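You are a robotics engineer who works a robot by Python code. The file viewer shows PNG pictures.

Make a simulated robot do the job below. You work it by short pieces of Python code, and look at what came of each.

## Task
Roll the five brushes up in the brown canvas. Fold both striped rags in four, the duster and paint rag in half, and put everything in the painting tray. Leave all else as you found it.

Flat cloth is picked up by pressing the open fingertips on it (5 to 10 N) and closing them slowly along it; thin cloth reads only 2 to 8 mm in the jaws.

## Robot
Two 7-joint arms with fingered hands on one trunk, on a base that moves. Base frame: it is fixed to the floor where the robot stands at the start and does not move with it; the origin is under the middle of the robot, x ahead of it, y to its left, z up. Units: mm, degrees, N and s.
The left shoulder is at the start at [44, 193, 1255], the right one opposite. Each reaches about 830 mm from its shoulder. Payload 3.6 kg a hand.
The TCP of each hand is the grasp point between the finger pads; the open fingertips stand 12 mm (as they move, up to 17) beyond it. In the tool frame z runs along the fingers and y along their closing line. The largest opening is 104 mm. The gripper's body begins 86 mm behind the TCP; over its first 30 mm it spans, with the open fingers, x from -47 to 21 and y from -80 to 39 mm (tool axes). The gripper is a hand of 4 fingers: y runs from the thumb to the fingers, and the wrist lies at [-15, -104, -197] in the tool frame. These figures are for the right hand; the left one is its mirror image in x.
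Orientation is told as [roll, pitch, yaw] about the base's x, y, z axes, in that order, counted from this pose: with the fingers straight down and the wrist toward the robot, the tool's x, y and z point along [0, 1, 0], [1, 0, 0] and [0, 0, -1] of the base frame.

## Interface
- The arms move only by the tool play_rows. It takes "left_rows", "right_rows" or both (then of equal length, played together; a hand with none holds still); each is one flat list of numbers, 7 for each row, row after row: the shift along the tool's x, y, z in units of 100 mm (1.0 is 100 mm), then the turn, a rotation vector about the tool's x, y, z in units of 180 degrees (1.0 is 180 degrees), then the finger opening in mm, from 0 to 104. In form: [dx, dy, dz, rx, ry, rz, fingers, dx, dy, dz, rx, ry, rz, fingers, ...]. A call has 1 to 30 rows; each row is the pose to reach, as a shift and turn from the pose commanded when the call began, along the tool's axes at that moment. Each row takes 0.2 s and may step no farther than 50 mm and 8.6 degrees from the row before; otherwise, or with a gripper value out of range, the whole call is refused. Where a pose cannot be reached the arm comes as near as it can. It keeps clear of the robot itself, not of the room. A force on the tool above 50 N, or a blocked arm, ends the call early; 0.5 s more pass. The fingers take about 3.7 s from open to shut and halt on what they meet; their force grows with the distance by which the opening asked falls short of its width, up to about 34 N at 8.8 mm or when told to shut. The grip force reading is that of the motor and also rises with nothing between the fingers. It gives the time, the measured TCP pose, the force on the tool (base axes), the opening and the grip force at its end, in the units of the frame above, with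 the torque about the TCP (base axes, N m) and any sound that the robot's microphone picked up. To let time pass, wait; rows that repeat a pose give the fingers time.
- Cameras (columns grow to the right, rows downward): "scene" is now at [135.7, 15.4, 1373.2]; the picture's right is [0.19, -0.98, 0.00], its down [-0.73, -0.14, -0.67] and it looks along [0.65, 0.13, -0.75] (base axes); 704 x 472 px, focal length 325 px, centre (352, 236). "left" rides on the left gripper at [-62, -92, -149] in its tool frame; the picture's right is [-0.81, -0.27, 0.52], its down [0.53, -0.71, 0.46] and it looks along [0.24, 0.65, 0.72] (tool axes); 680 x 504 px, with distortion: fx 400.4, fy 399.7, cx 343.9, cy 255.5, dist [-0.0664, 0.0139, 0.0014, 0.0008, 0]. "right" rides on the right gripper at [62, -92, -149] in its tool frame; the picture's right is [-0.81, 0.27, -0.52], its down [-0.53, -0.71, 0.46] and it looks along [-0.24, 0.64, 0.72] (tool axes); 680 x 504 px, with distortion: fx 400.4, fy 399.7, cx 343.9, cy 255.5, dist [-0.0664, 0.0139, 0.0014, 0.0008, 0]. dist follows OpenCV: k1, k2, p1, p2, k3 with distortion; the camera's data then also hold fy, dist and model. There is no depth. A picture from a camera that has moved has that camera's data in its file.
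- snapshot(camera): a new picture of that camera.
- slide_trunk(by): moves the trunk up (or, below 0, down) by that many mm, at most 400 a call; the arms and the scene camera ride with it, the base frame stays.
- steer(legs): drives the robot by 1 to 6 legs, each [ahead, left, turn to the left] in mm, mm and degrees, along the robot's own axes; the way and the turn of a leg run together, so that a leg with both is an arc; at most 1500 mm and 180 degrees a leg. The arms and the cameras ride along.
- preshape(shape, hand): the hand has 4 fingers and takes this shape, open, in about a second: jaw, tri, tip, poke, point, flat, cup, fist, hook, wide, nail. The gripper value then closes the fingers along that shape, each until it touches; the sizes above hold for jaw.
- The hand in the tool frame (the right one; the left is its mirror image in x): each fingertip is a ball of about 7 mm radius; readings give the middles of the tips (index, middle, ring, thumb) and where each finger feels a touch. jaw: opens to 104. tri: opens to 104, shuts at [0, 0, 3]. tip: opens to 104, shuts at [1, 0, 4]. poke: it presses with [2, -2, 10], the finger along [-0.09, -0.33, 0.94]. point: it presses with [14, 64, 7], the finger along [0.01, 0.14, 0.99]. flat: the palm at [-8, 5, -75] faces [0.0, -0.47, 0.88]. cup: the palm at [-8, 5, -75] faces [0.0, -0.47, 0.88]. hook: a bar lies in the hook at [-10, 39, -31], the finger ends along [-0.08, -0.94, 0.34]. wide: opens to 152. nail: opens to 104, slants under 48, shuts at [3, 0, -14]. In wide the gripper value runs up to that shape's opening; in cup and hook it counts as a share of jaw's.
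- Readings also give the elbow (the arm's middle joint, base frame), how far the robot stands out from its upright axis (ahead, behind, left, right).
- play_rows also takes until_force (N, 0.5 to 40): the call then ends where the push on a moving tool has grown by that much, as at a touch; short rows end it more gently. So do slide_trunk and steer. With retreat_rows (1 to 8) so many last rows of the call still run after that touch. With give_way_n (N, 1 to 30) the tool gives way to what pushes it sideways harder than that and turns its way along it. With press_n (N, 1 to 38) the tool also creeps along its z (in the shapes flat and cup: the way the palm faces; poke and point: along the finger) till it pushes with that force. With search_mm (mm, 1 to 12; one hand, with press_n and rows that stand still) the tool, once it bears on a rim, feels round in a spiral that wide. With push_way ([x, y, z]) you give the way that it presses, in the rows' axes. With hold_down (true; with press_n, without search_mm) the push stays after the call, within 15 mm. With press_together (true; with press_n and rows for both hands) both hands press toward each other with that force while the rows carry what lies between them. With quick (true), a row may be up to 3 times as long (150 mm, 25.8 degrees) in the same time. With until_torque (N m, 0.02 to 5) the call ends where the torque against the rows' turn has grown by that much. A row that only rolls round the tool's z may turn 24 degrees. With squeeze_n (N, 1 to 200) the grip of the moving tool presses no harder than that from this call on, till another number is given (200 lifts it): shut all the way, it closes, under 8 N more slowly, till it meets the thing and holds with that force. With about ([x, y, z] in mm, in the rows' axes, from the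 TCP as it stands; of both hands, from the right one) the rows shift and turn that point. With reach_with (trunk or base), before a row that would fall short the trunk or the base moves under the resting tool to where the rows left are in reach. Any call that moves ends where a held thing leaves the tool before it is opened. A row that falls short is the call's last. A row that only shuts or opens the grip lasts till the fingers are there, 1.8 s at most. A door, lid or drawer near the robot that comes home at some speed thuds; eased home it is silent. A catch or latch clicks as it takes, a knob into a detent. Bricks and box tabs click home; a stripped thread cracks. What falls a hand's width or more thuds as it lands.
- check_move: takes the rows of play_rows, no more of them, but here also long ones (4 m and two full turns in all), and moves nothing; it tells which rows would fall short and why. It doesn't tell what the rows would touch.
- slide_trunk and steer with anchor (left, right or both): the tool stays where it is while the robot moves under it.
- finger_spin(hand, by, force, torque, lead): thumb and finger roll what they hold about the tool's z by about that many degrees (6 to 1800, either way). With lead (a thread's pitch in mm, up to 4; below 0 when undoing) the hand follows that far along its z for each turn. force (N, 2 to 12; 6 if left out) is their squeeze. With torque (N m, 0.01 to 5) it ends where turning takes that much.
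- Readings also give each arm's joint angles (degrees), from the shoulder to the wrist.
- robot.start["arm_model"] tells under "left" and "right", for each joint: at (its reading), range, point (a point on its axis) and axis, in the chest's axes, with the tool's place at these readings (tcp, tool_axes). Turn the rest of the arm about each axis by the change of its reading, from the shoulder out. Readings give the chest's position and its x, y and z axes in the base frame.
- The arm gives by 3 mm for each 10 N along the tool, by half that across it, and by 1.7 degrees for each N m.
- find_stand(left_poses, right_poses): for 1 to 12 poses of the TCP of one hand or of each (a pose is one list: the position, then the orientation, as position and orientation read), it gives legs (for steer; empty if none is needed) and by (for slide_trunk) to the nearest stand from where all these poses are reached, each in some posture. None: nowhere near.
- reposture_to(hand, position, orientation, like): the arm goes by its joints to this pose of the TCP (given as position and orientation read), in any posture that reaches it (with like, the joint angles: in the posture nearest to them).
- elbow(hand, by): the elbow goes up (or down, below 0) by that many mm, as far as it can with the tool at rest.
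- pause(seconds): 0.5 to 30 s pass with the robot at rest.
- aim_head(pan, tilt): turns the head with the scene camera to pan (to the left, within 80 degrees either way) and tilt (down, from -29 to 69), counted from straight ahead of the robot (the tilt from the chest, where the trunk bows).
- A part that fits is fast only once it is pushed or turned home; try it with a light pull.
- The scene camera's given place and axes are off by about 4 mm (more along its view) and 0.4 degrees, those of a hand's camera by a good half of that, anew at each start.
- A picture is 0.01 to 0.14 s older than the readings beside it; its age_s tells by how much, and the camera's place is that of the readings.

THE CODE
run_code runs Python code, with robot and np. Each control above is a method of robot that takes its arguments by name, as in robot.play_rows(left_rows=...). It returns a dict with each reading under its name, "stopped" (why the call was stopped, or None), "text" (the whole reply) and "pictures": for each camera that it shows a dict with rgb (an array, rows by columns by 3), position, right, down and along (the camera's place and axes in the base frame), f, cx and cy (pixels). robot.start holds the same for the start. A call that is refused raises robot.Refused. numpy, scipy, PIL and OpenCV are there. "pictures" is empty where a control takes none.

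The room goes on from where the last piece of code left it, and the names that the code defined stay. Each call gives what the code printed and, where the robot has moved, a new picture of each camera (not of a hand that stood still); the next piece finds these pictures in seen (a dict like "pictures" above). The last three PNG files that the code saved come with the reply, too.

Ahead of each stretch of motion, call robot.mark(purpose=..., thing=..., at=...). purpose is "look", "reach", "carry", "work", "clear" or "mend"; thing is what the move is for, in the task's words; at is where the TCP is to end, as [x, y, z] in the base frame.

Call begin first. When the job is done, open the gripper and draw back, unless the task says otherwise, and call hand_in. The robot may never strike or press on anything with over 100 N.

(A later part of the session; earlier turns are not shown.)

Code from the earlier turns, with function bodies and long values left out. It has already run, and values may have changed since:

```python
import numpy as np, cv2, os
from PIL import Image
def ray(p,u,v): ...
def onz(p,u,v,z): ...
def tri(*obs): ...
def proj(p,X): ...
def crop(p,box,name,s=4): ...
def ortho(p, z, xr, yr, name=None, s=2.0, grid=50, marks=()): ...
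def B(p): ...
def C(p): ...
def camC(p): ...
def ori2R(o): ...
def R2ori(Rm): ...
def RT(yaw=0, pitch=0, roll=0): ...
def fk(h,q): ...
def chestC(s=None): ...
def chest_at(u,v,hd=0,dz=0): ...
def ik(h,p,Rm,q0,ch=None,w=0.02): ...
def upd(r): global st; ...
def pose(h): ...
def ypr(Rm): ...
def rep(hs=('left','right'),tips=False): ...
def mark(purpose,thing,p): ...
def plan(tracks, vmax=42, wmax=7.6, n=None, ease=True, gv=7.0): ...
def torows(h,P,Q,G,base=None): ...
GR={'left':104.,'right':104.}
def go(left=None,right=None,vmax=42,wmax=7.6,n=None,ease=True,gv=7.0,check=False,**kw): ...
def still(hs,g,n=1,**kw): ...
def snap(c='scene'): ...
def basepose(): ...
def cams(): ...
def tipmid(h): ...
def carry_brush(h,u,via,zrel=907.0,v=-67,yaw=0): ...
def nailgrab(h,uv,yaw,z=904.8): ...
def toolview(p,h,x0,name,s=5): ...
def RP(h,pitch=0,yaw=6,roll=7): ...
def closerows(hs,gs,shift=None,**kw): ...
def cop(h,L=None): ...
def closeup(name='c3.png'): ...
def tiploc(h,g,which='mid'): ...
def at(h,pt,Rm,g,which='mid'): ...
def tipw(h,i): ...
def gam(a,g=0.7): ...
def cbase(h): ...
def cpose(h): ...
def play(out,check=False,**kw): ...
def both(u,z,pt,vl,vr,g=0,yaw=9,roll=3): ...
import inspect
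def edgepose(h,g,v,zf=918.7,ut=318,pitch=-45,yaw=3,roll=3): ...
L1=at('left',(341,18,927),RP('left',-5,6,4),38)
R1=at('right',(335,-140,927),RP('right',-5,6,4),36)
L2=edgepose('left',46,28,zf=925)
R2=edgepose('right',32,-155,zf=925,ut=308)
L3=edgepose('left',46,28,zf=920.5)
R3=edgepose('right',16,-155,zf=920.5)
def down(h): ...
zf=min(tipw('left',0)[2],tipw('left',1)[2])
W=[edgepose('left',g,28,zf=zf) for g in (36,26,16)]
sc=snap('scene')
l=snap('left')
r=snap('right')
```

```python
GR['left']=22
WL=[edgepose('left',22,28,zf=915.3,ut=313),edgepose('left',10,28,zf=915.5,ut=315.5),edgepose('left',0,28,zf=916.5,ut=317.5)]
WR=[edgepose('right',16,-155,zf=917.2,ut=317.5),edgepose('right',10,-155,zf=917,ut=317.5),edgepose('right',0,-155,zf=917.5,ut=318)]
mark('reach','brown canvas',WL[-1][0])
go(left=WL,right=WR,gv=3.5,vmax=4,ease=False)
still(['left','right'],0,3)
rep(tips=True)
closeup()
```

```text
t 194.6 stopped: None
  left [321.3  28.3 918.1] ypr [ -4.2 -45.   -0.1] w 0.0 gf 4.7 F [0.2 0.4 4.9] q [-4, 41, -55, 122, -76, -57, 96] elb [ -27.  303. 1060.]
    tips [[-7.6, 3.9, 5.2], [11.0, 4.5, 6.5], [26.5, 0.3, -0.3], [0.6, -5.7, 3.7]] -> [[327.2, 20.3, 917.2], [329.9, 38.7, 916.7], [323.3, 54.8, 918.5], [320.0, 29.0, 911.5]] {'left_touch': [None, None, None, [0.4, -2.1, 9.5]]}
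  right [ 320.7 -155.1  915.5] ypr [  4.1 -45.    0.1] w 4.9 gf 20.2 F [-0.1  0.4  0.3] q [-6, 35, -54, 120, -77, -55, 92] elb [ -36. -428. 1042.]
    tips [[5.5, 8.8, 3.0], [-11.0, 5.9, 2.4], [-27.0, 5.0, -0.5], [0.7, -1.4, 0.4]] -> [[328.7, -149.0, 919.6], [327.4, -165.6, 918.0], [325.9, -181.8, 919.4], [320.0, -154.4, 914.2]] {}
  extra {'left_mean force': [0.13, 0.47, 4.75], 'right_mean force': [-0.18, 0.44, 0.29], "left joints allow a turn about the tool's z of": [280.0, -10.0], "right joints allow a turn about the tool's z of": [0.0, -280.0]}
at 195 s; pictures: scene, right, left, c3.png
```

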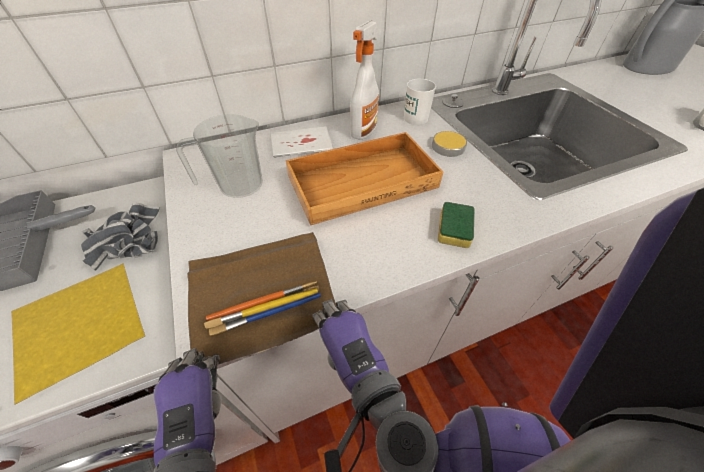

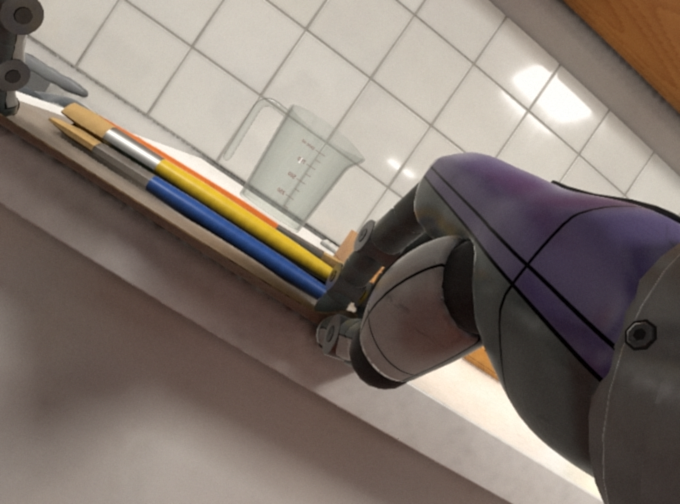

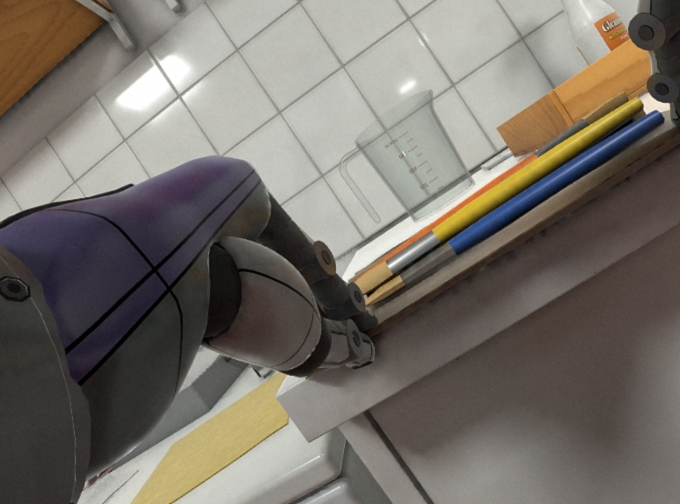

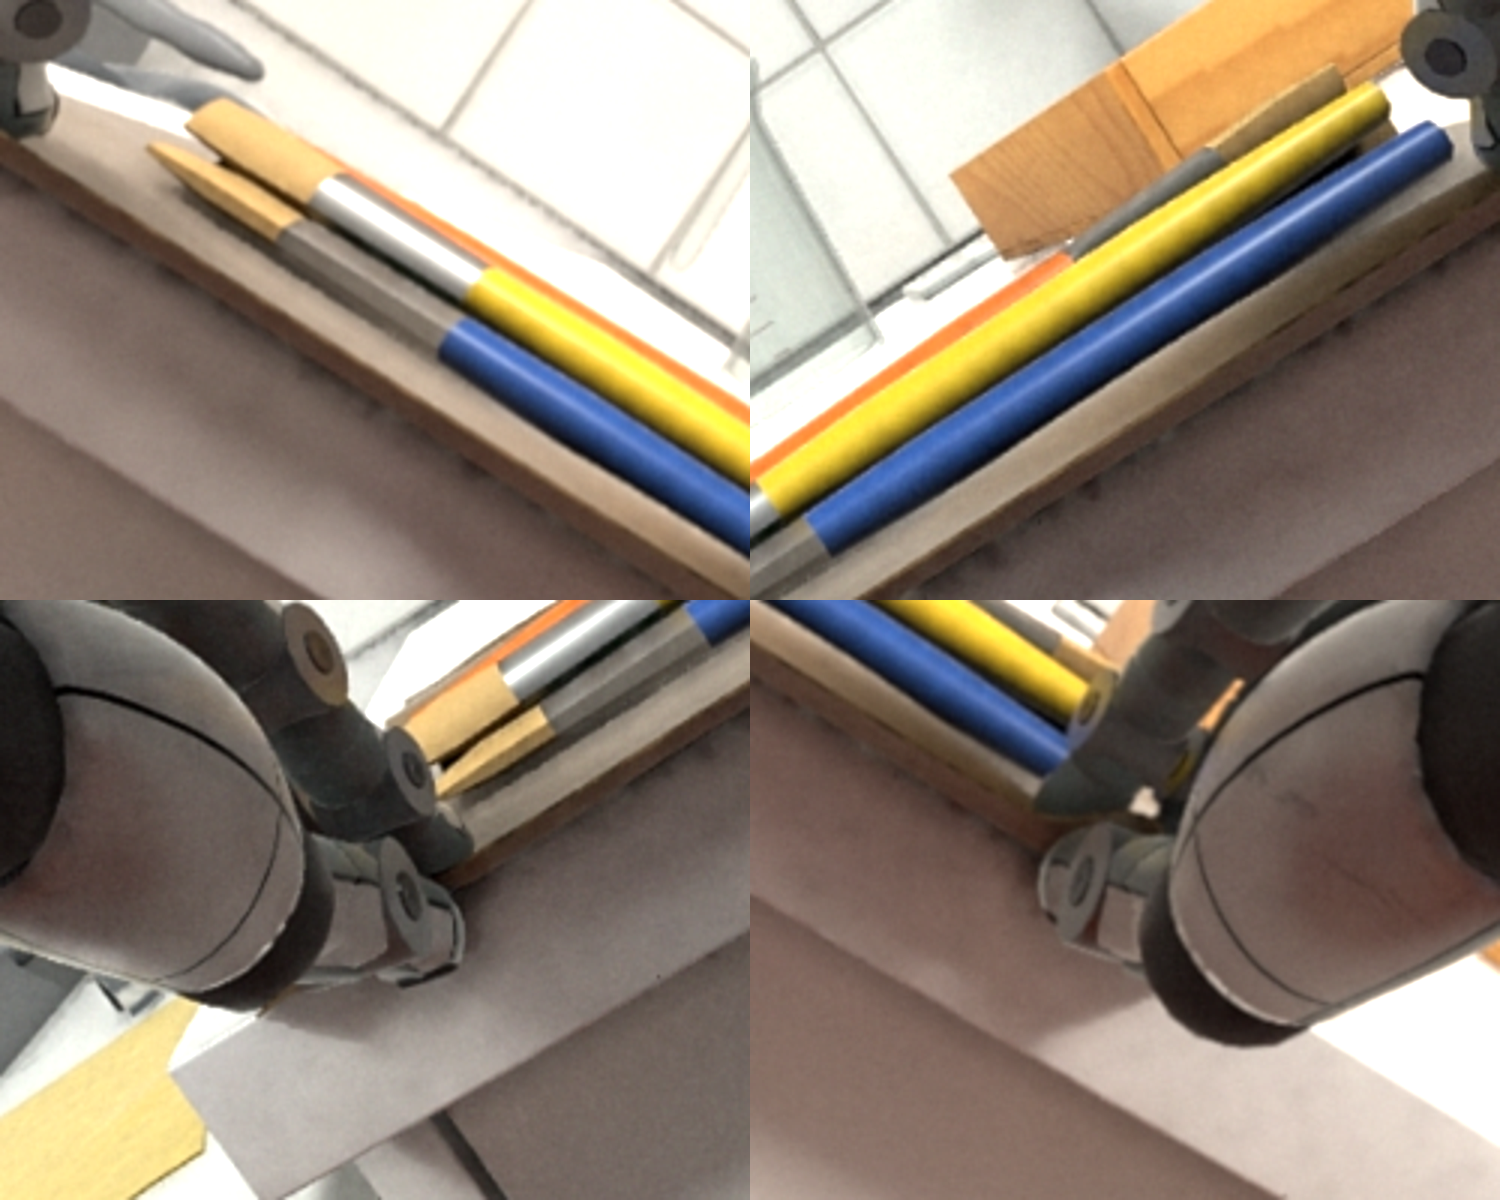

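```python
def pin(h,u,v,z,pt,g=0,yaw=3,roll=3):
    Rm=RP(h,pt,yaw,roll);return (np.array([u,v,z])-Rm@np.array([0,0,3.]),Rm,g)
path=[(322,922,-45),(334,943,-32),(356,958,-15)]
WL=[pin('left',u+2,28,z,pt) for u,z,pt in path];WR=[pin('right',u+2,-155,z,pt) for u,z,pt in path]
mark('work','brown canvas',WL[-1][0])
go(left=WL,right=WR,vmax=10,wmax=6)
rep(tips=True)
closeup()
```

```text
t 196.7 stopped: None
  left [357.2  27.9 961.2] ypr [ -3.  -15.   -2.3] w 0.0 gf 18.8 F [ 0.  -0.2  0.3] q [16, 41, -47, 137, -9, -77, 59] elb [  64.  304. 1064.]
    tips [[-9.0, 4.9, 4.3], [10.3, -0.9, 4.0], [26.5, 0.3, -0.3], [-0.7, -3.6, 3.9]] -> [[362.5, 18.5, 958.7], [358.0, 38.0, 956.7], [359.1, 54.4, 960.5], [354.7, 27.2, 956.5]] {}
  right [ 358.4 -155.   960.9] ypr [  3.2 -15.    1.9] w 4.9 gf 19.9 F [ 0.  -0.2 -0.3] q [13, 32, -45, 136, -13, -80, 52] elb [  58. -415. 1034.]
    tips [[6.7, 9.7, 4.0], [-11.0, 5.9, 2.4], [-27.0, 5.0, -0.5], [0.7, -1.4, 0.4]] -> [[368.4, -147.6, 959.8], [365.5, -165.6, 959.8], [364.9, -181.7, 961.8], [357.1, -154.4, 960.2]] {}
  extra {"left joints allow a turn about the tool's z of": [310.0, -70.0], "right joints allow a turn about the tool's z of": [50.0, -310.0]}
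at 197 s; pictures: scene, right, left, c3.png
```

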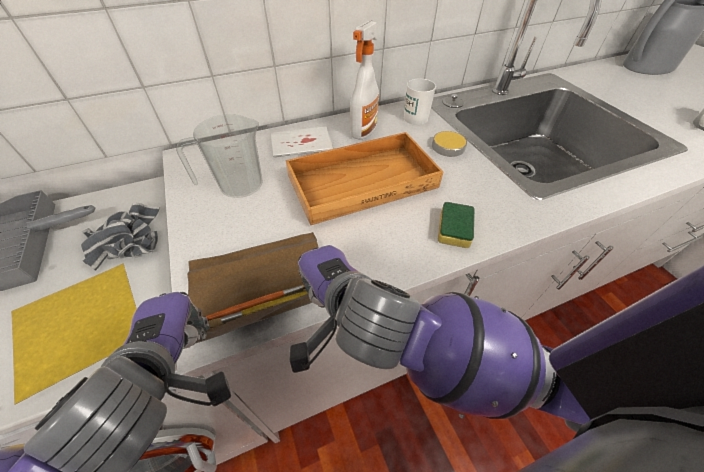

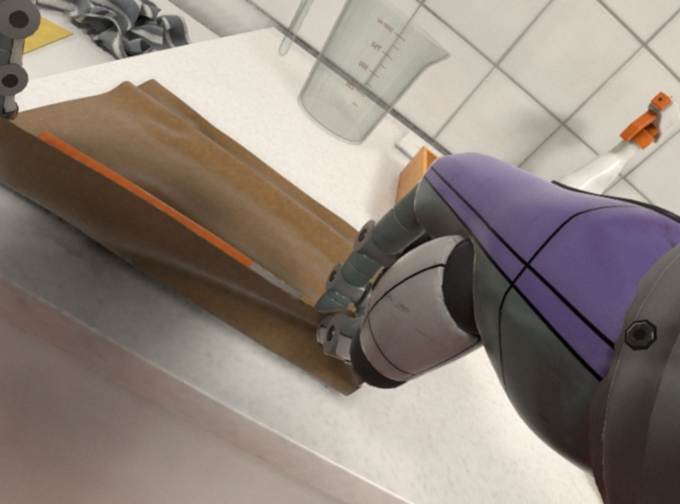

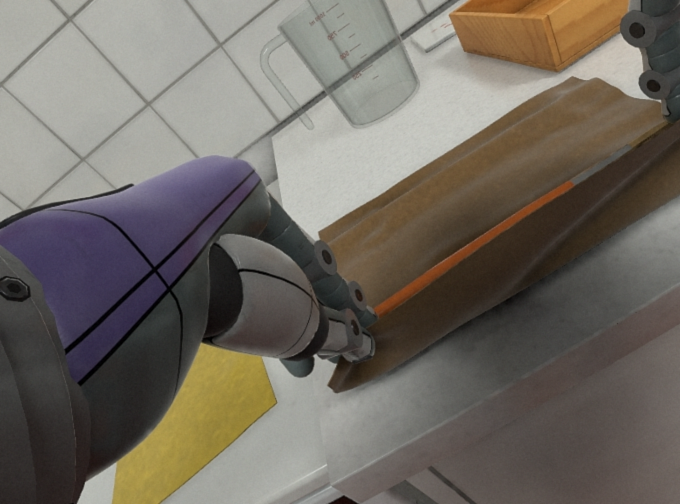

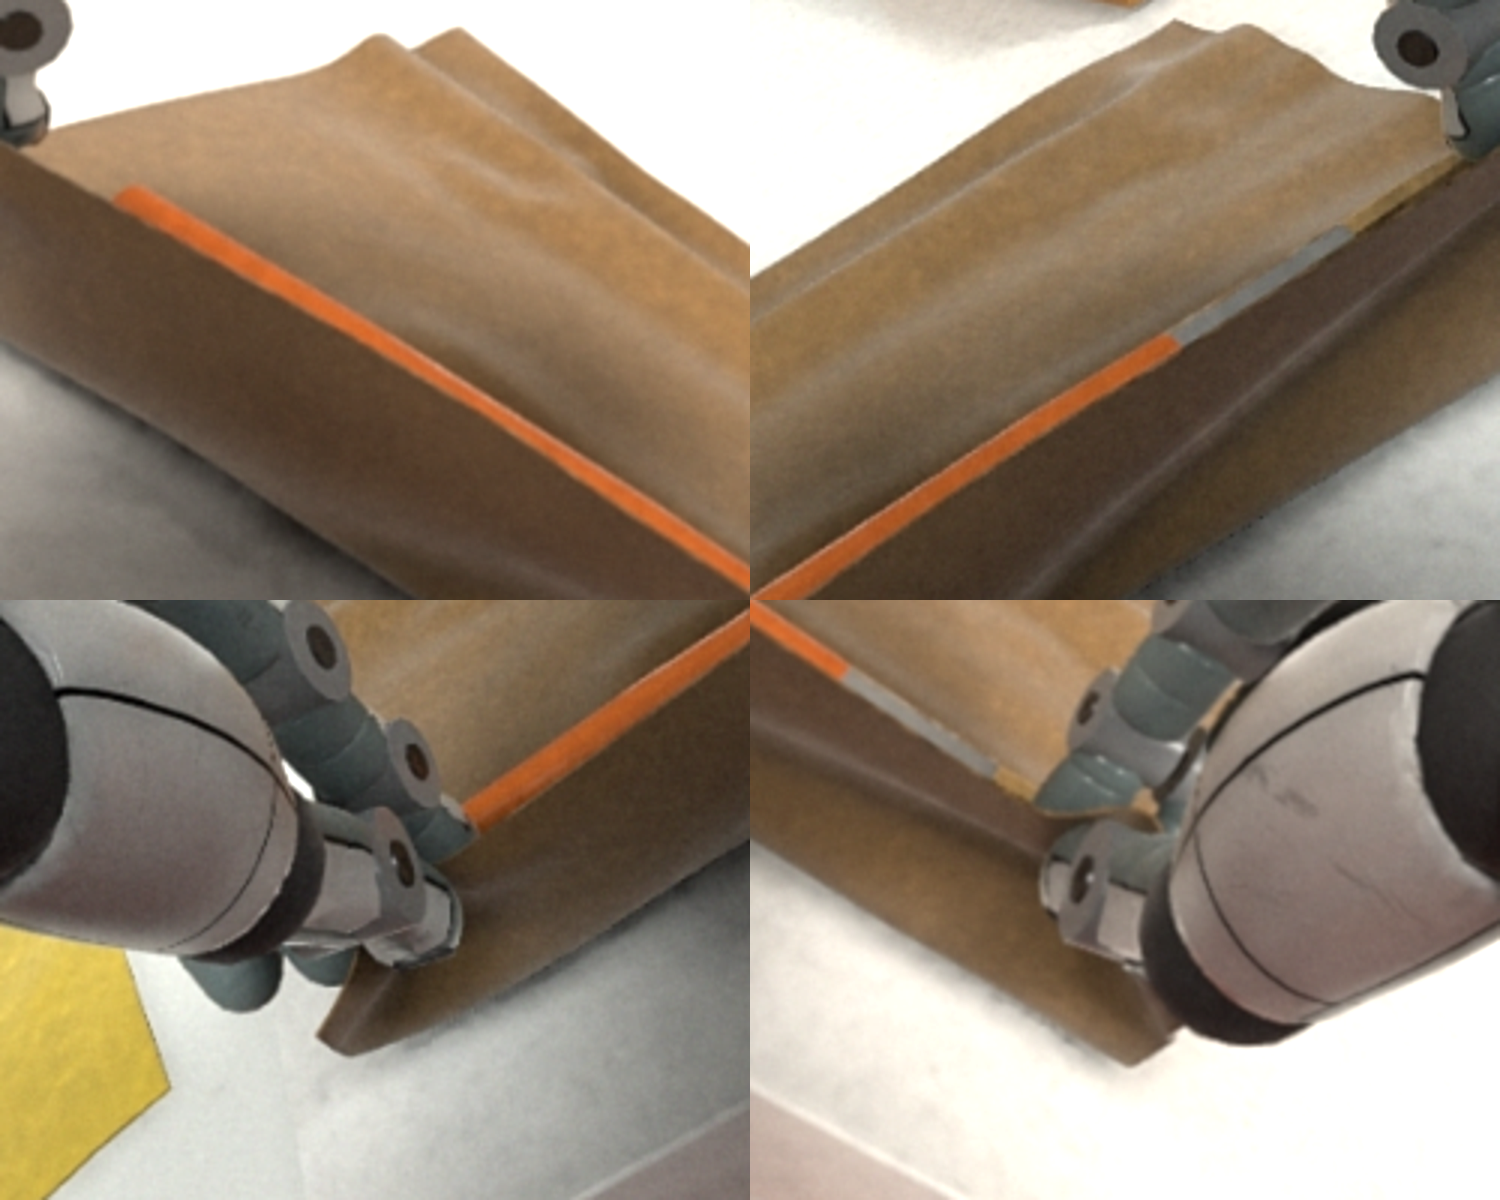

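```python
sc=snap('scene');l=snap('left');r=snap('right')
a=ortho(l,930,(340,580),(-220,90),'ol.png',s=3,grid=20)
b=ortho(r,930,(340,580),(-220,90),'or.png',s=3,grid=20)
c=ortho(sc,930,(340,580),(-220,90),'o.png',s=3,grid=20)
Image.fromarray(np.clip(np.hstack([a,b])*1.3,0,255).astype(np.uint8)).save('olr.png')
```

```text
at 197 s; pictures: or.png, o.png, olr.png
```

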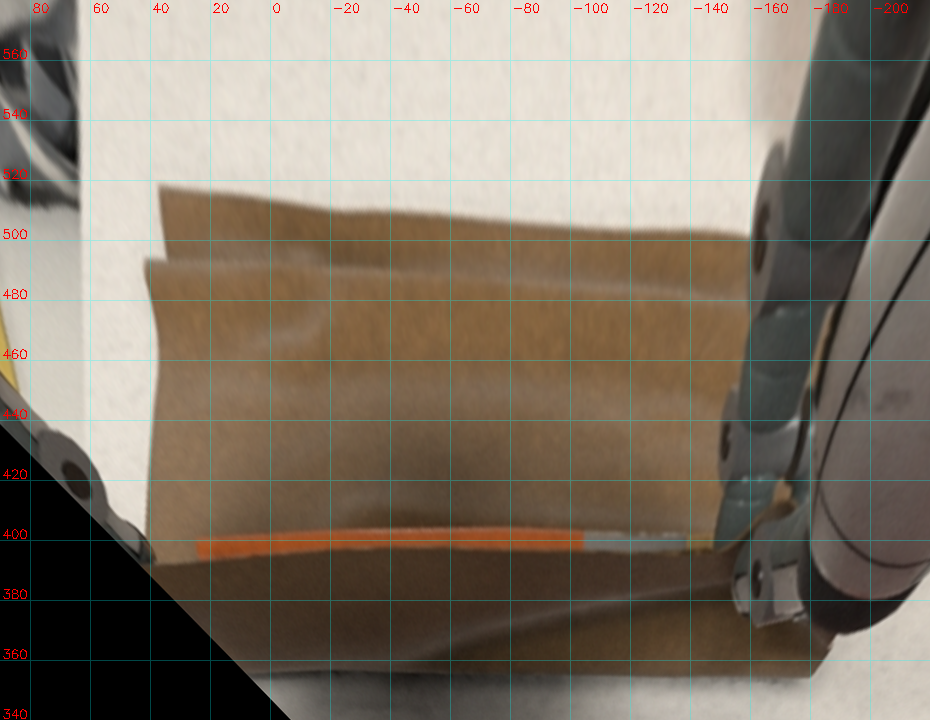

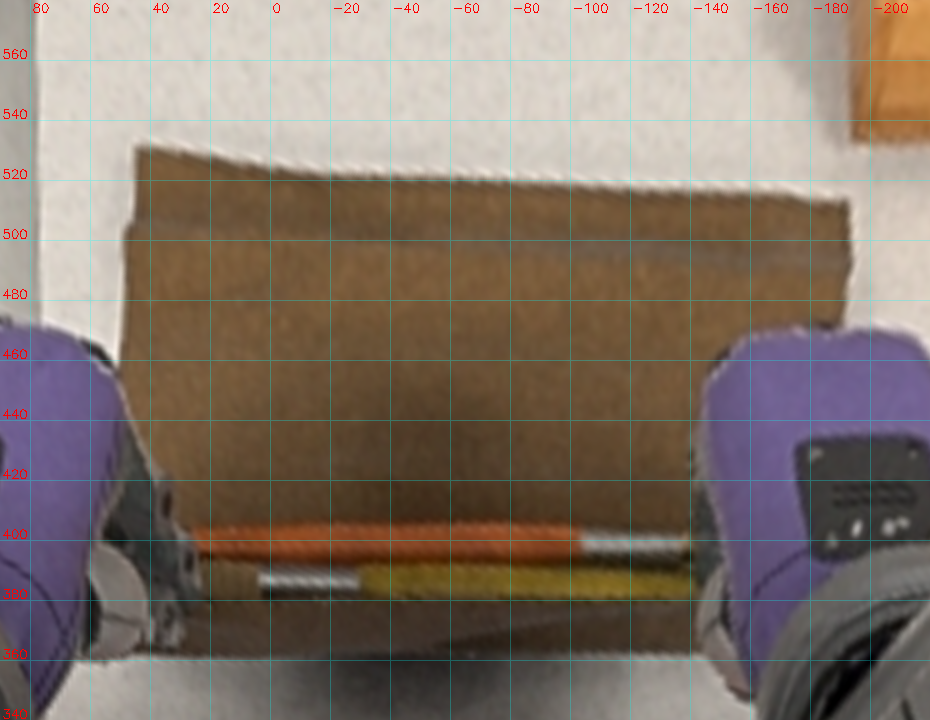

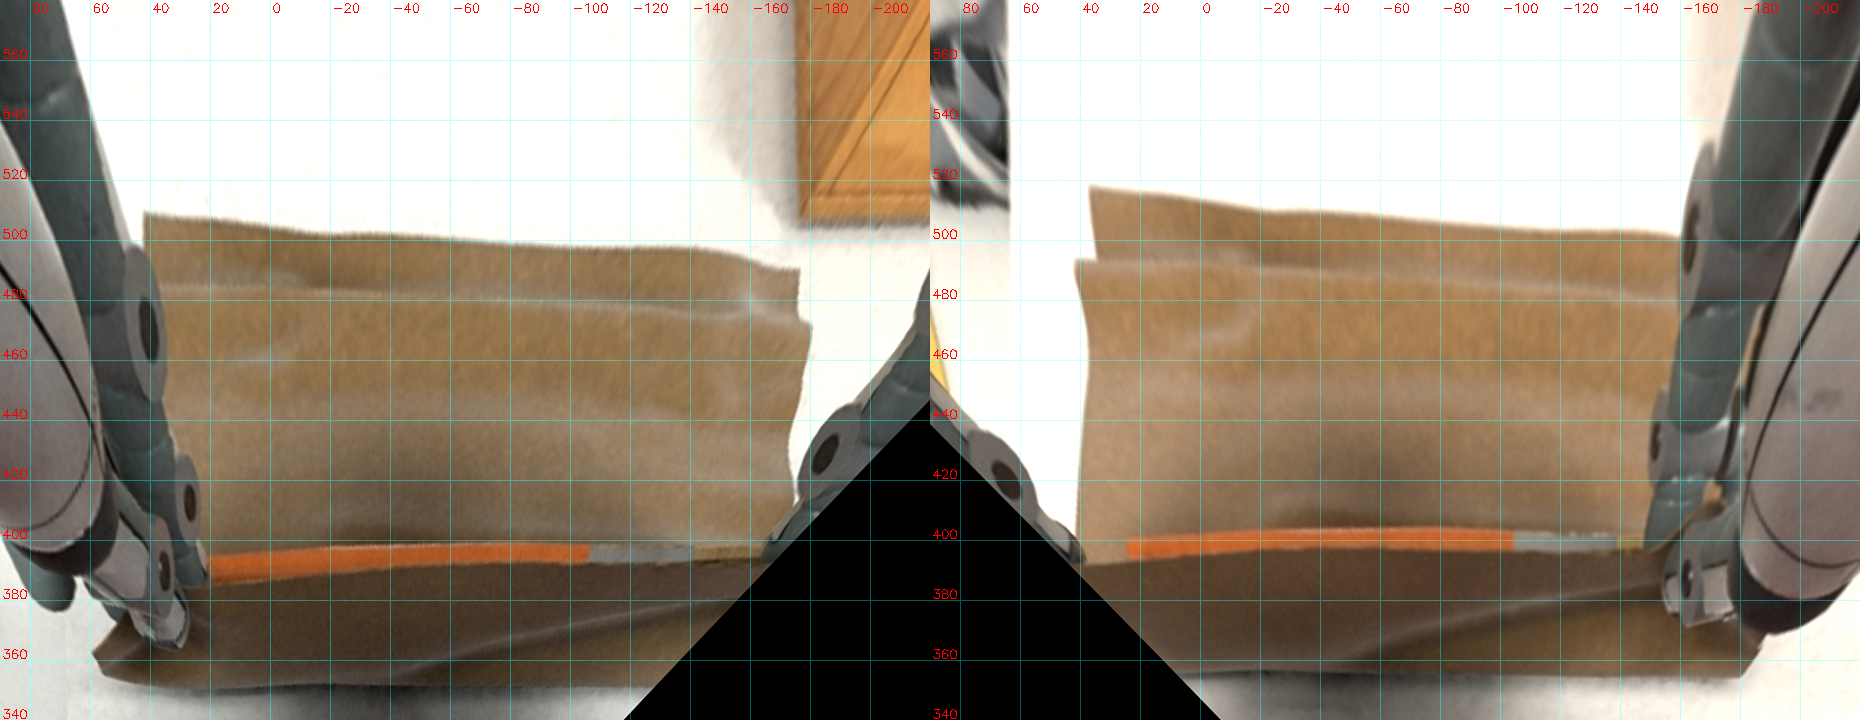

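```python
path=[(370,970,-7),(382,984,5)]
WL=[pin('left',u,28,z+1,pt) for u,z,pt in path];WR=[pin('right',u,-155,z-2,pt) for u,z,pt in path]
mark('work','brown canvas',WL[-1][0])
go(left=WL,right=WR,vmax=5,wmax=6)
rep(tips=True)
closeup()
```

```text
t 199.6 stopped: None
  left [382.7  27.9 988.6] ypr [-3.   5.1 -2.9] w 0.0 gf 19.8 F [-0.2 -0.3  0.5] q [33, 34, -40, 129, 23, -97, 50] elb [ 147.  272. 1073.]
    tips [[-9.6, 4.7, 5.0], [8.8, -0.2, 4.4], [26.5, 0.3, -0.3], [-2.3, -2.8, 3.7]] -> [[386.4, 17.8, 983.7], [382.5, 36.5, 983.8], [384.3, 54.3, 987.5], [379.5, 25.6, 985.3]] {}
  right [ 381.6 -154.7  985. ] ypr [3.  4.9 3.3] w 4.9 gf 19.6 F [-0.2 -0.2  0. ] q [29, 24, -36, 128, 15, -101, 44] elb [ 140. -381. 1043.]
    tips [[6.7, 9.7, 4.0], [-11.0, 5.9, 2.4], [-27.0, 5.0, -0.5], [0.7, -1.4, 0.4]] -> [[390.6, -147.4, 980.6], [387.8, -165.3, 981.5], [387.9, -181.4, 983.5], [380.2, -154.1, 984.8]] {}
  extra {"left joints allow a turn about the tool's z of": [230.0, -30.0], "right joints allow a turn about the tool's z of": [20.0, -240.0]}
at 200 s; pictures: scene, right, left, c3.png
```

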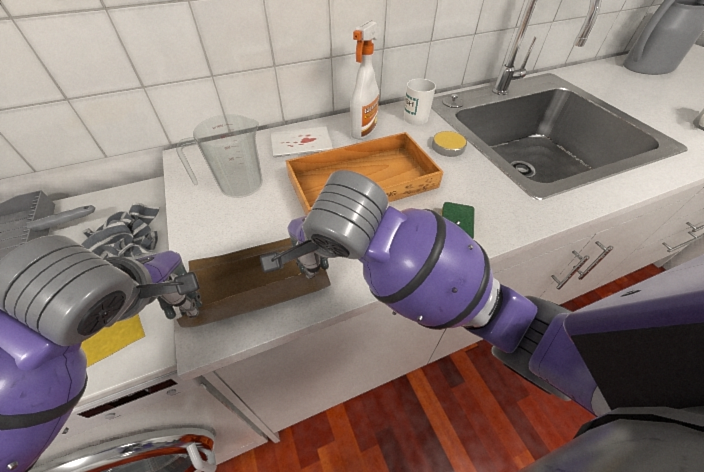

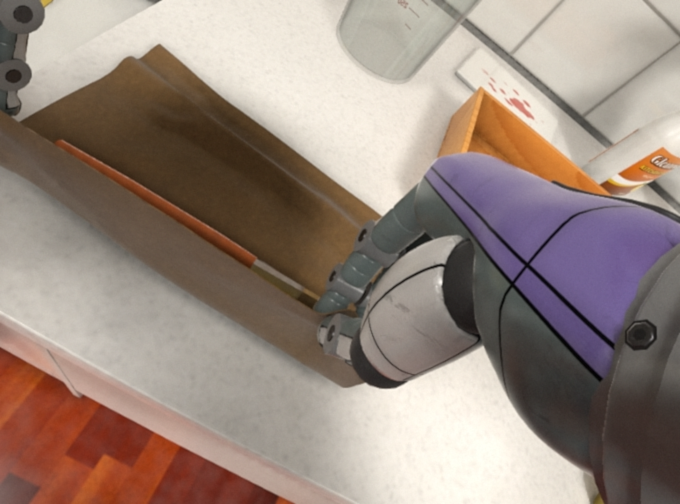

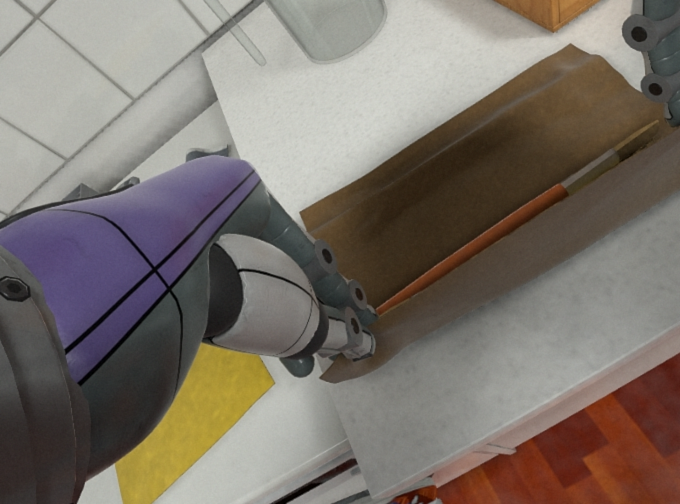

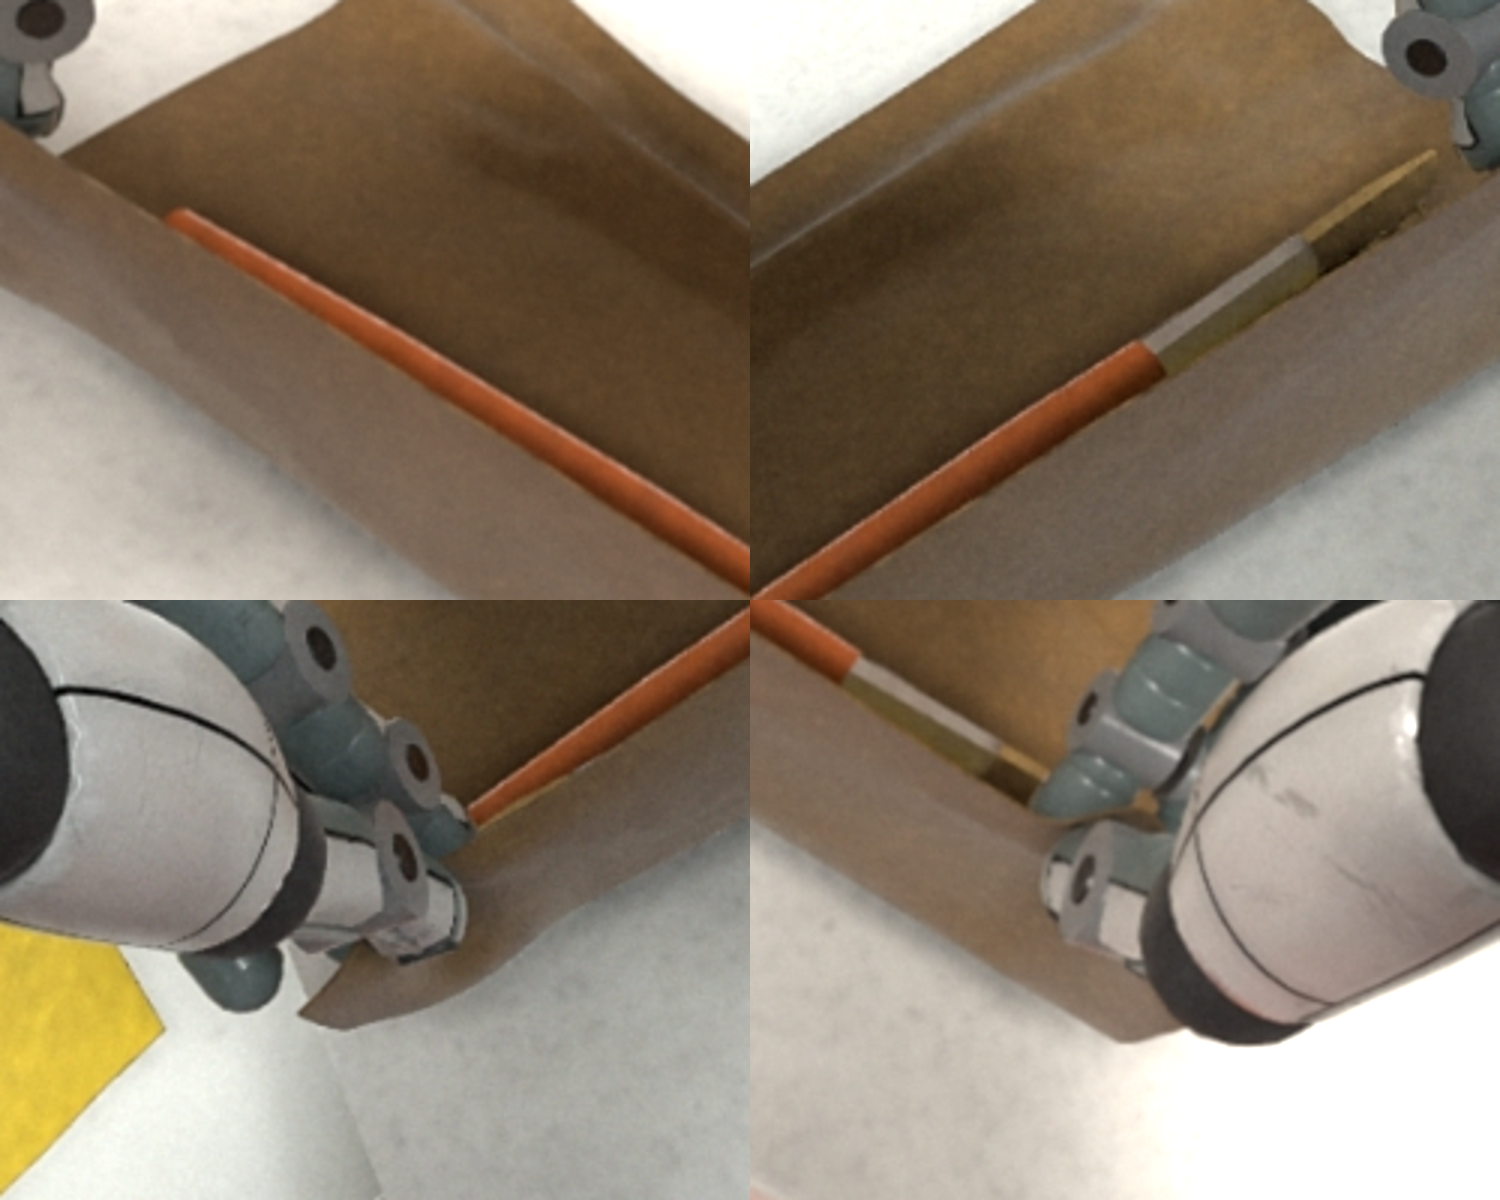

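```python
l=snap('left');r=snap('right')
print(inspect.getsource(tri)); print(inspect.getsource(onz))
# junction orange/ferrule (middle of the visible width)
pl=(430+(1155-750)/3,70+360/3); pr=(220+(850-750)/3,240+(668-600)/3)
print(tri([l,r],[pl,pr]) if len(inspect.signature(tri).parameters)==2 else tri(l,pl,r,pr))
for z in(918,925,932): print(z,onz(r,(175/3,70+215/3),z), onz(l,(430+(1435-750)/3,70+155/3),z))
a=ortho(l,912,(340,580),(-220,90),'ol.png',s=3,grid=20)
b=ortho(r,912,(340,580),(-220,90),'or.png',s=3,grid=20)
Image.fromarray(np.clip(np.hstack([a,b])*1.5,0,255).astype(np.uint8)).save('olr.png')
```

```text
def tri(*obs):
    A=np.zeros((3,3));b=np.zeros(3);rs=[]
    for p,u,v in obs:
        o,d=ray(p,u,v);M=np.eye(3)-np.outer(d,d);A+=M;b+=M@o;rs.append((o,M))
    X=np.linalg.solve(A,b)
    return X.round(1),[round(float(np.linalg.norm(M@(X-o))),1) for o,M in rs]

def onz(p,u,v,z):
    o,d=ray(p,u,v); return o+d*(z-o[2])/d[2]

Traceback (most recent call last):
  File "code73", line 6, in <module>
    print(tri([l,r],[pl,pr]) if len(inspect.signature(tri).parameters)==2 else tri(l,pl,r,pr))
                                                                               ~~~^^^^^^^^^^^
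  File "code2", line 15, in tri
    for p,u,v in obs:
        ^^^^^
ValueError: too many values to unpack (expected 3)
at 200 s; pictures: none, as the robot has not moved
```

```python
print(tri((l,*pl),(r,*pr)))
for z in(918,925,932): print(z,onz(r,175/3,70+215/3,z).round(1), onz(l,430+(1435-750)/3,70+155/3,z).round(1))
a=ortho(l,912,(340,580),(-220,90),'ol.png',s=3,grid=20)
b=ortho(r,912,(340,580),(-220,90),'or.png',s=3,grid=20)
Image.fromarray(np.clip(np.hstack([a,b])*1.5,0,255).astype(np.uint8)).save('olr.png')
```

```text
(array([ 413. , -104.6,  935.1]), [2.0, 2.0])
918 [422.5  30.9 918. ] [ 424.3 -177.7  918. ]
925 [418.7  26.7 925. ] [ 420.5 -172.9  925. ]
932 [414.9  22.5 932. ] [ 416.7 -168.2  932. ]
at 200 s; pictures: ol.png, or.png, olr.png
```

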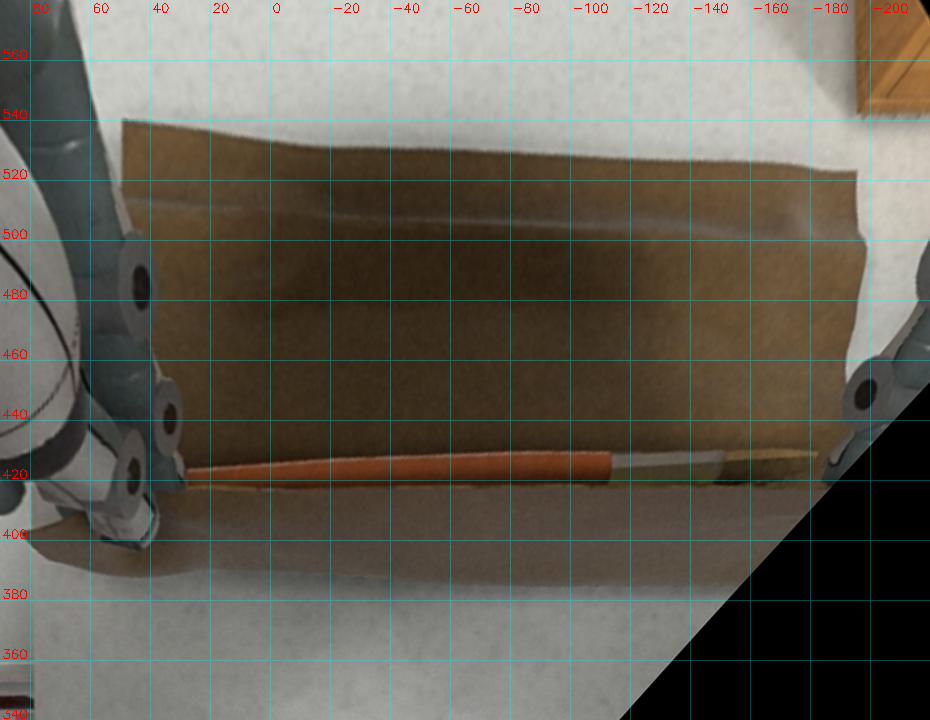

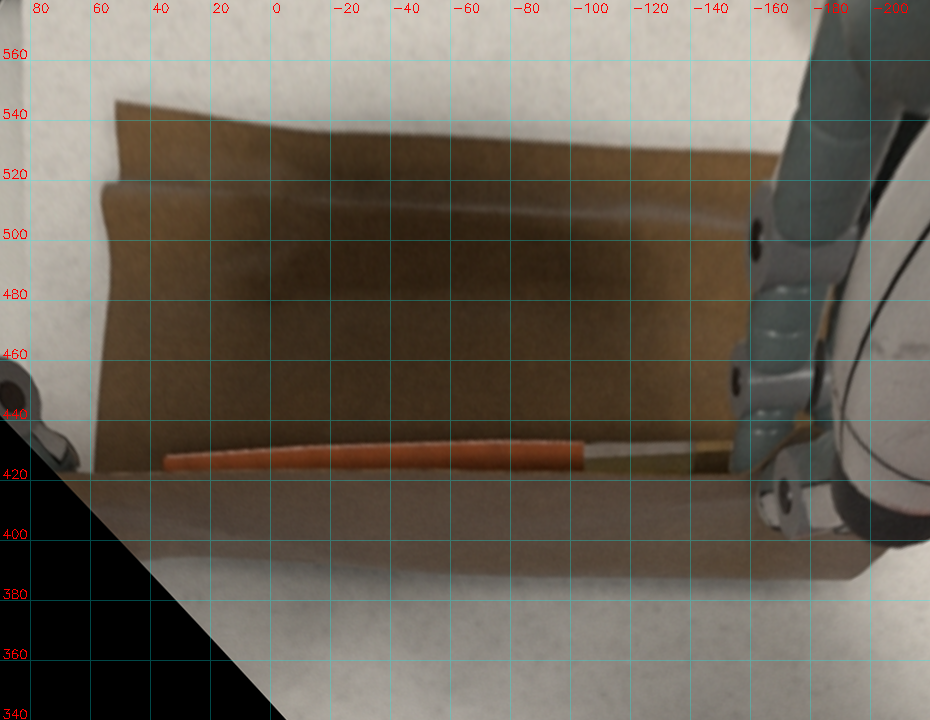

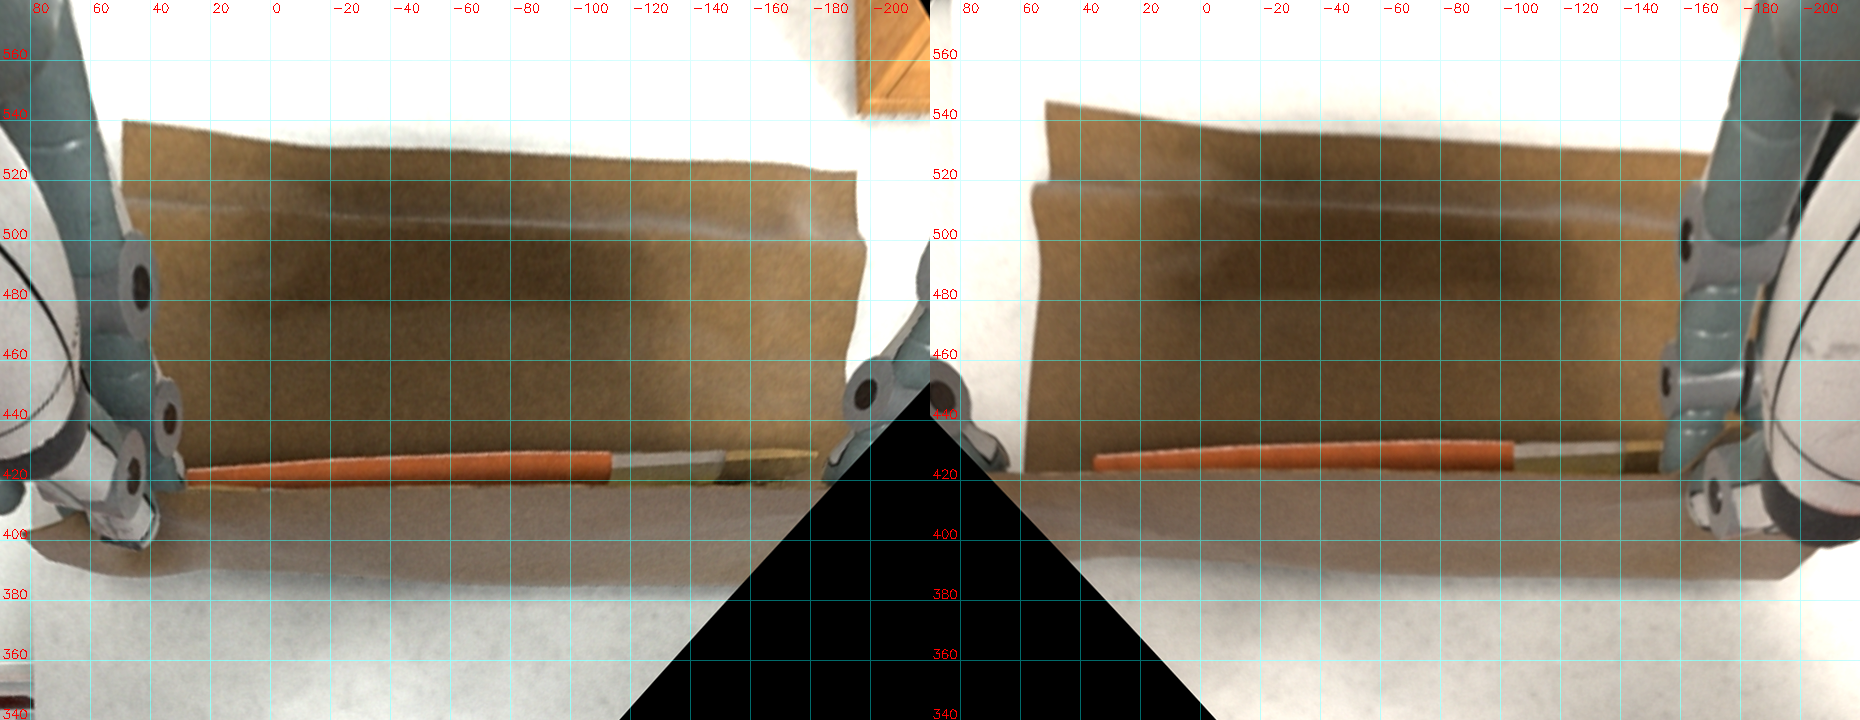

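```python
path=[(402,979,15),(423,962,28),(433,943,36),(434,928,40)]
WL=[pin('left',u,28,z+0.5,pt) for u,z,pt in path];WR=[pin('right',u,-155,z,pt) for u,z,pt in path]
r_=go(left=WL,right=WR,vmax=9,wmax=6,check=True)
mark('work','brown canvas',WL[-1][0])
go(left=WL,right=WR,vmax=9,wmax=6)
rep(tips=True)
closeup()
```

```text
12 rows; every row is in reach
left fingertips at the last pose, as now bent (base frame): [[410.0, 151.0, 924.0], [402.0, 166.0, 927.0], [398.0, 185.0, 928.0], [402.0, 156.0, 929.0]]
right fingertips at the last pose, as now bent (base frame): [[465.0, -7.0, 921.0], [469.0, -24.0, 924.0], [475.0, -40.0, 925.0], [462.0, -15.0, 931.0]]
t 202.5 stopped: None
  left [435.4  28.  930.9] ypr [-4.1 39.7 -5.7] w 0.0 gf 19.9 F [-0.2  0.2  0.2] q [51, 19, -39, 79, 44, -104, 34] elb [ 232.  199. 1101.]
    tips [[-9.6, 4.7, 5.0], [8.8, -0.2, 4.4], [26.5, 0.3, -0.3], [-1.9, -2.2, 4.4]] -> [[435.8, 17.9, 924.8], [432.5, 36.6, 927.0], [436.1, 54.5, 928.9], [430.9, 26.0, 929.1]] {}
  right [ 435.8 -154.9  929.9] ypr [ 4.1 40.1  5.6] w 4.5 gf 20.4 F [0.1 0.6 0.5] q [50, 13, -36, 78, 39, -106, 33] elb [ 236. -324. 1093.]
    tips [[6.9, 9.0, 3.9], [-11.0, 5.9, 2.4], [-27.0, 5.0, -0.5], [0.4, -0.5, 0.5]] -> [[440.1, -147.4, 921.6], [438.9, -165.5, 923.5], [440.2, -181.6, 925.0], [435.1, -154.5, 929.9]] {}
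  extra {"left joints allow a turn about the tool's z of": [80.0, -80.0], "right joints allow a turn about the tool's z of": [80.0, -80.0]}
at 203 s; pictures: scene, right, left, c3.png
```

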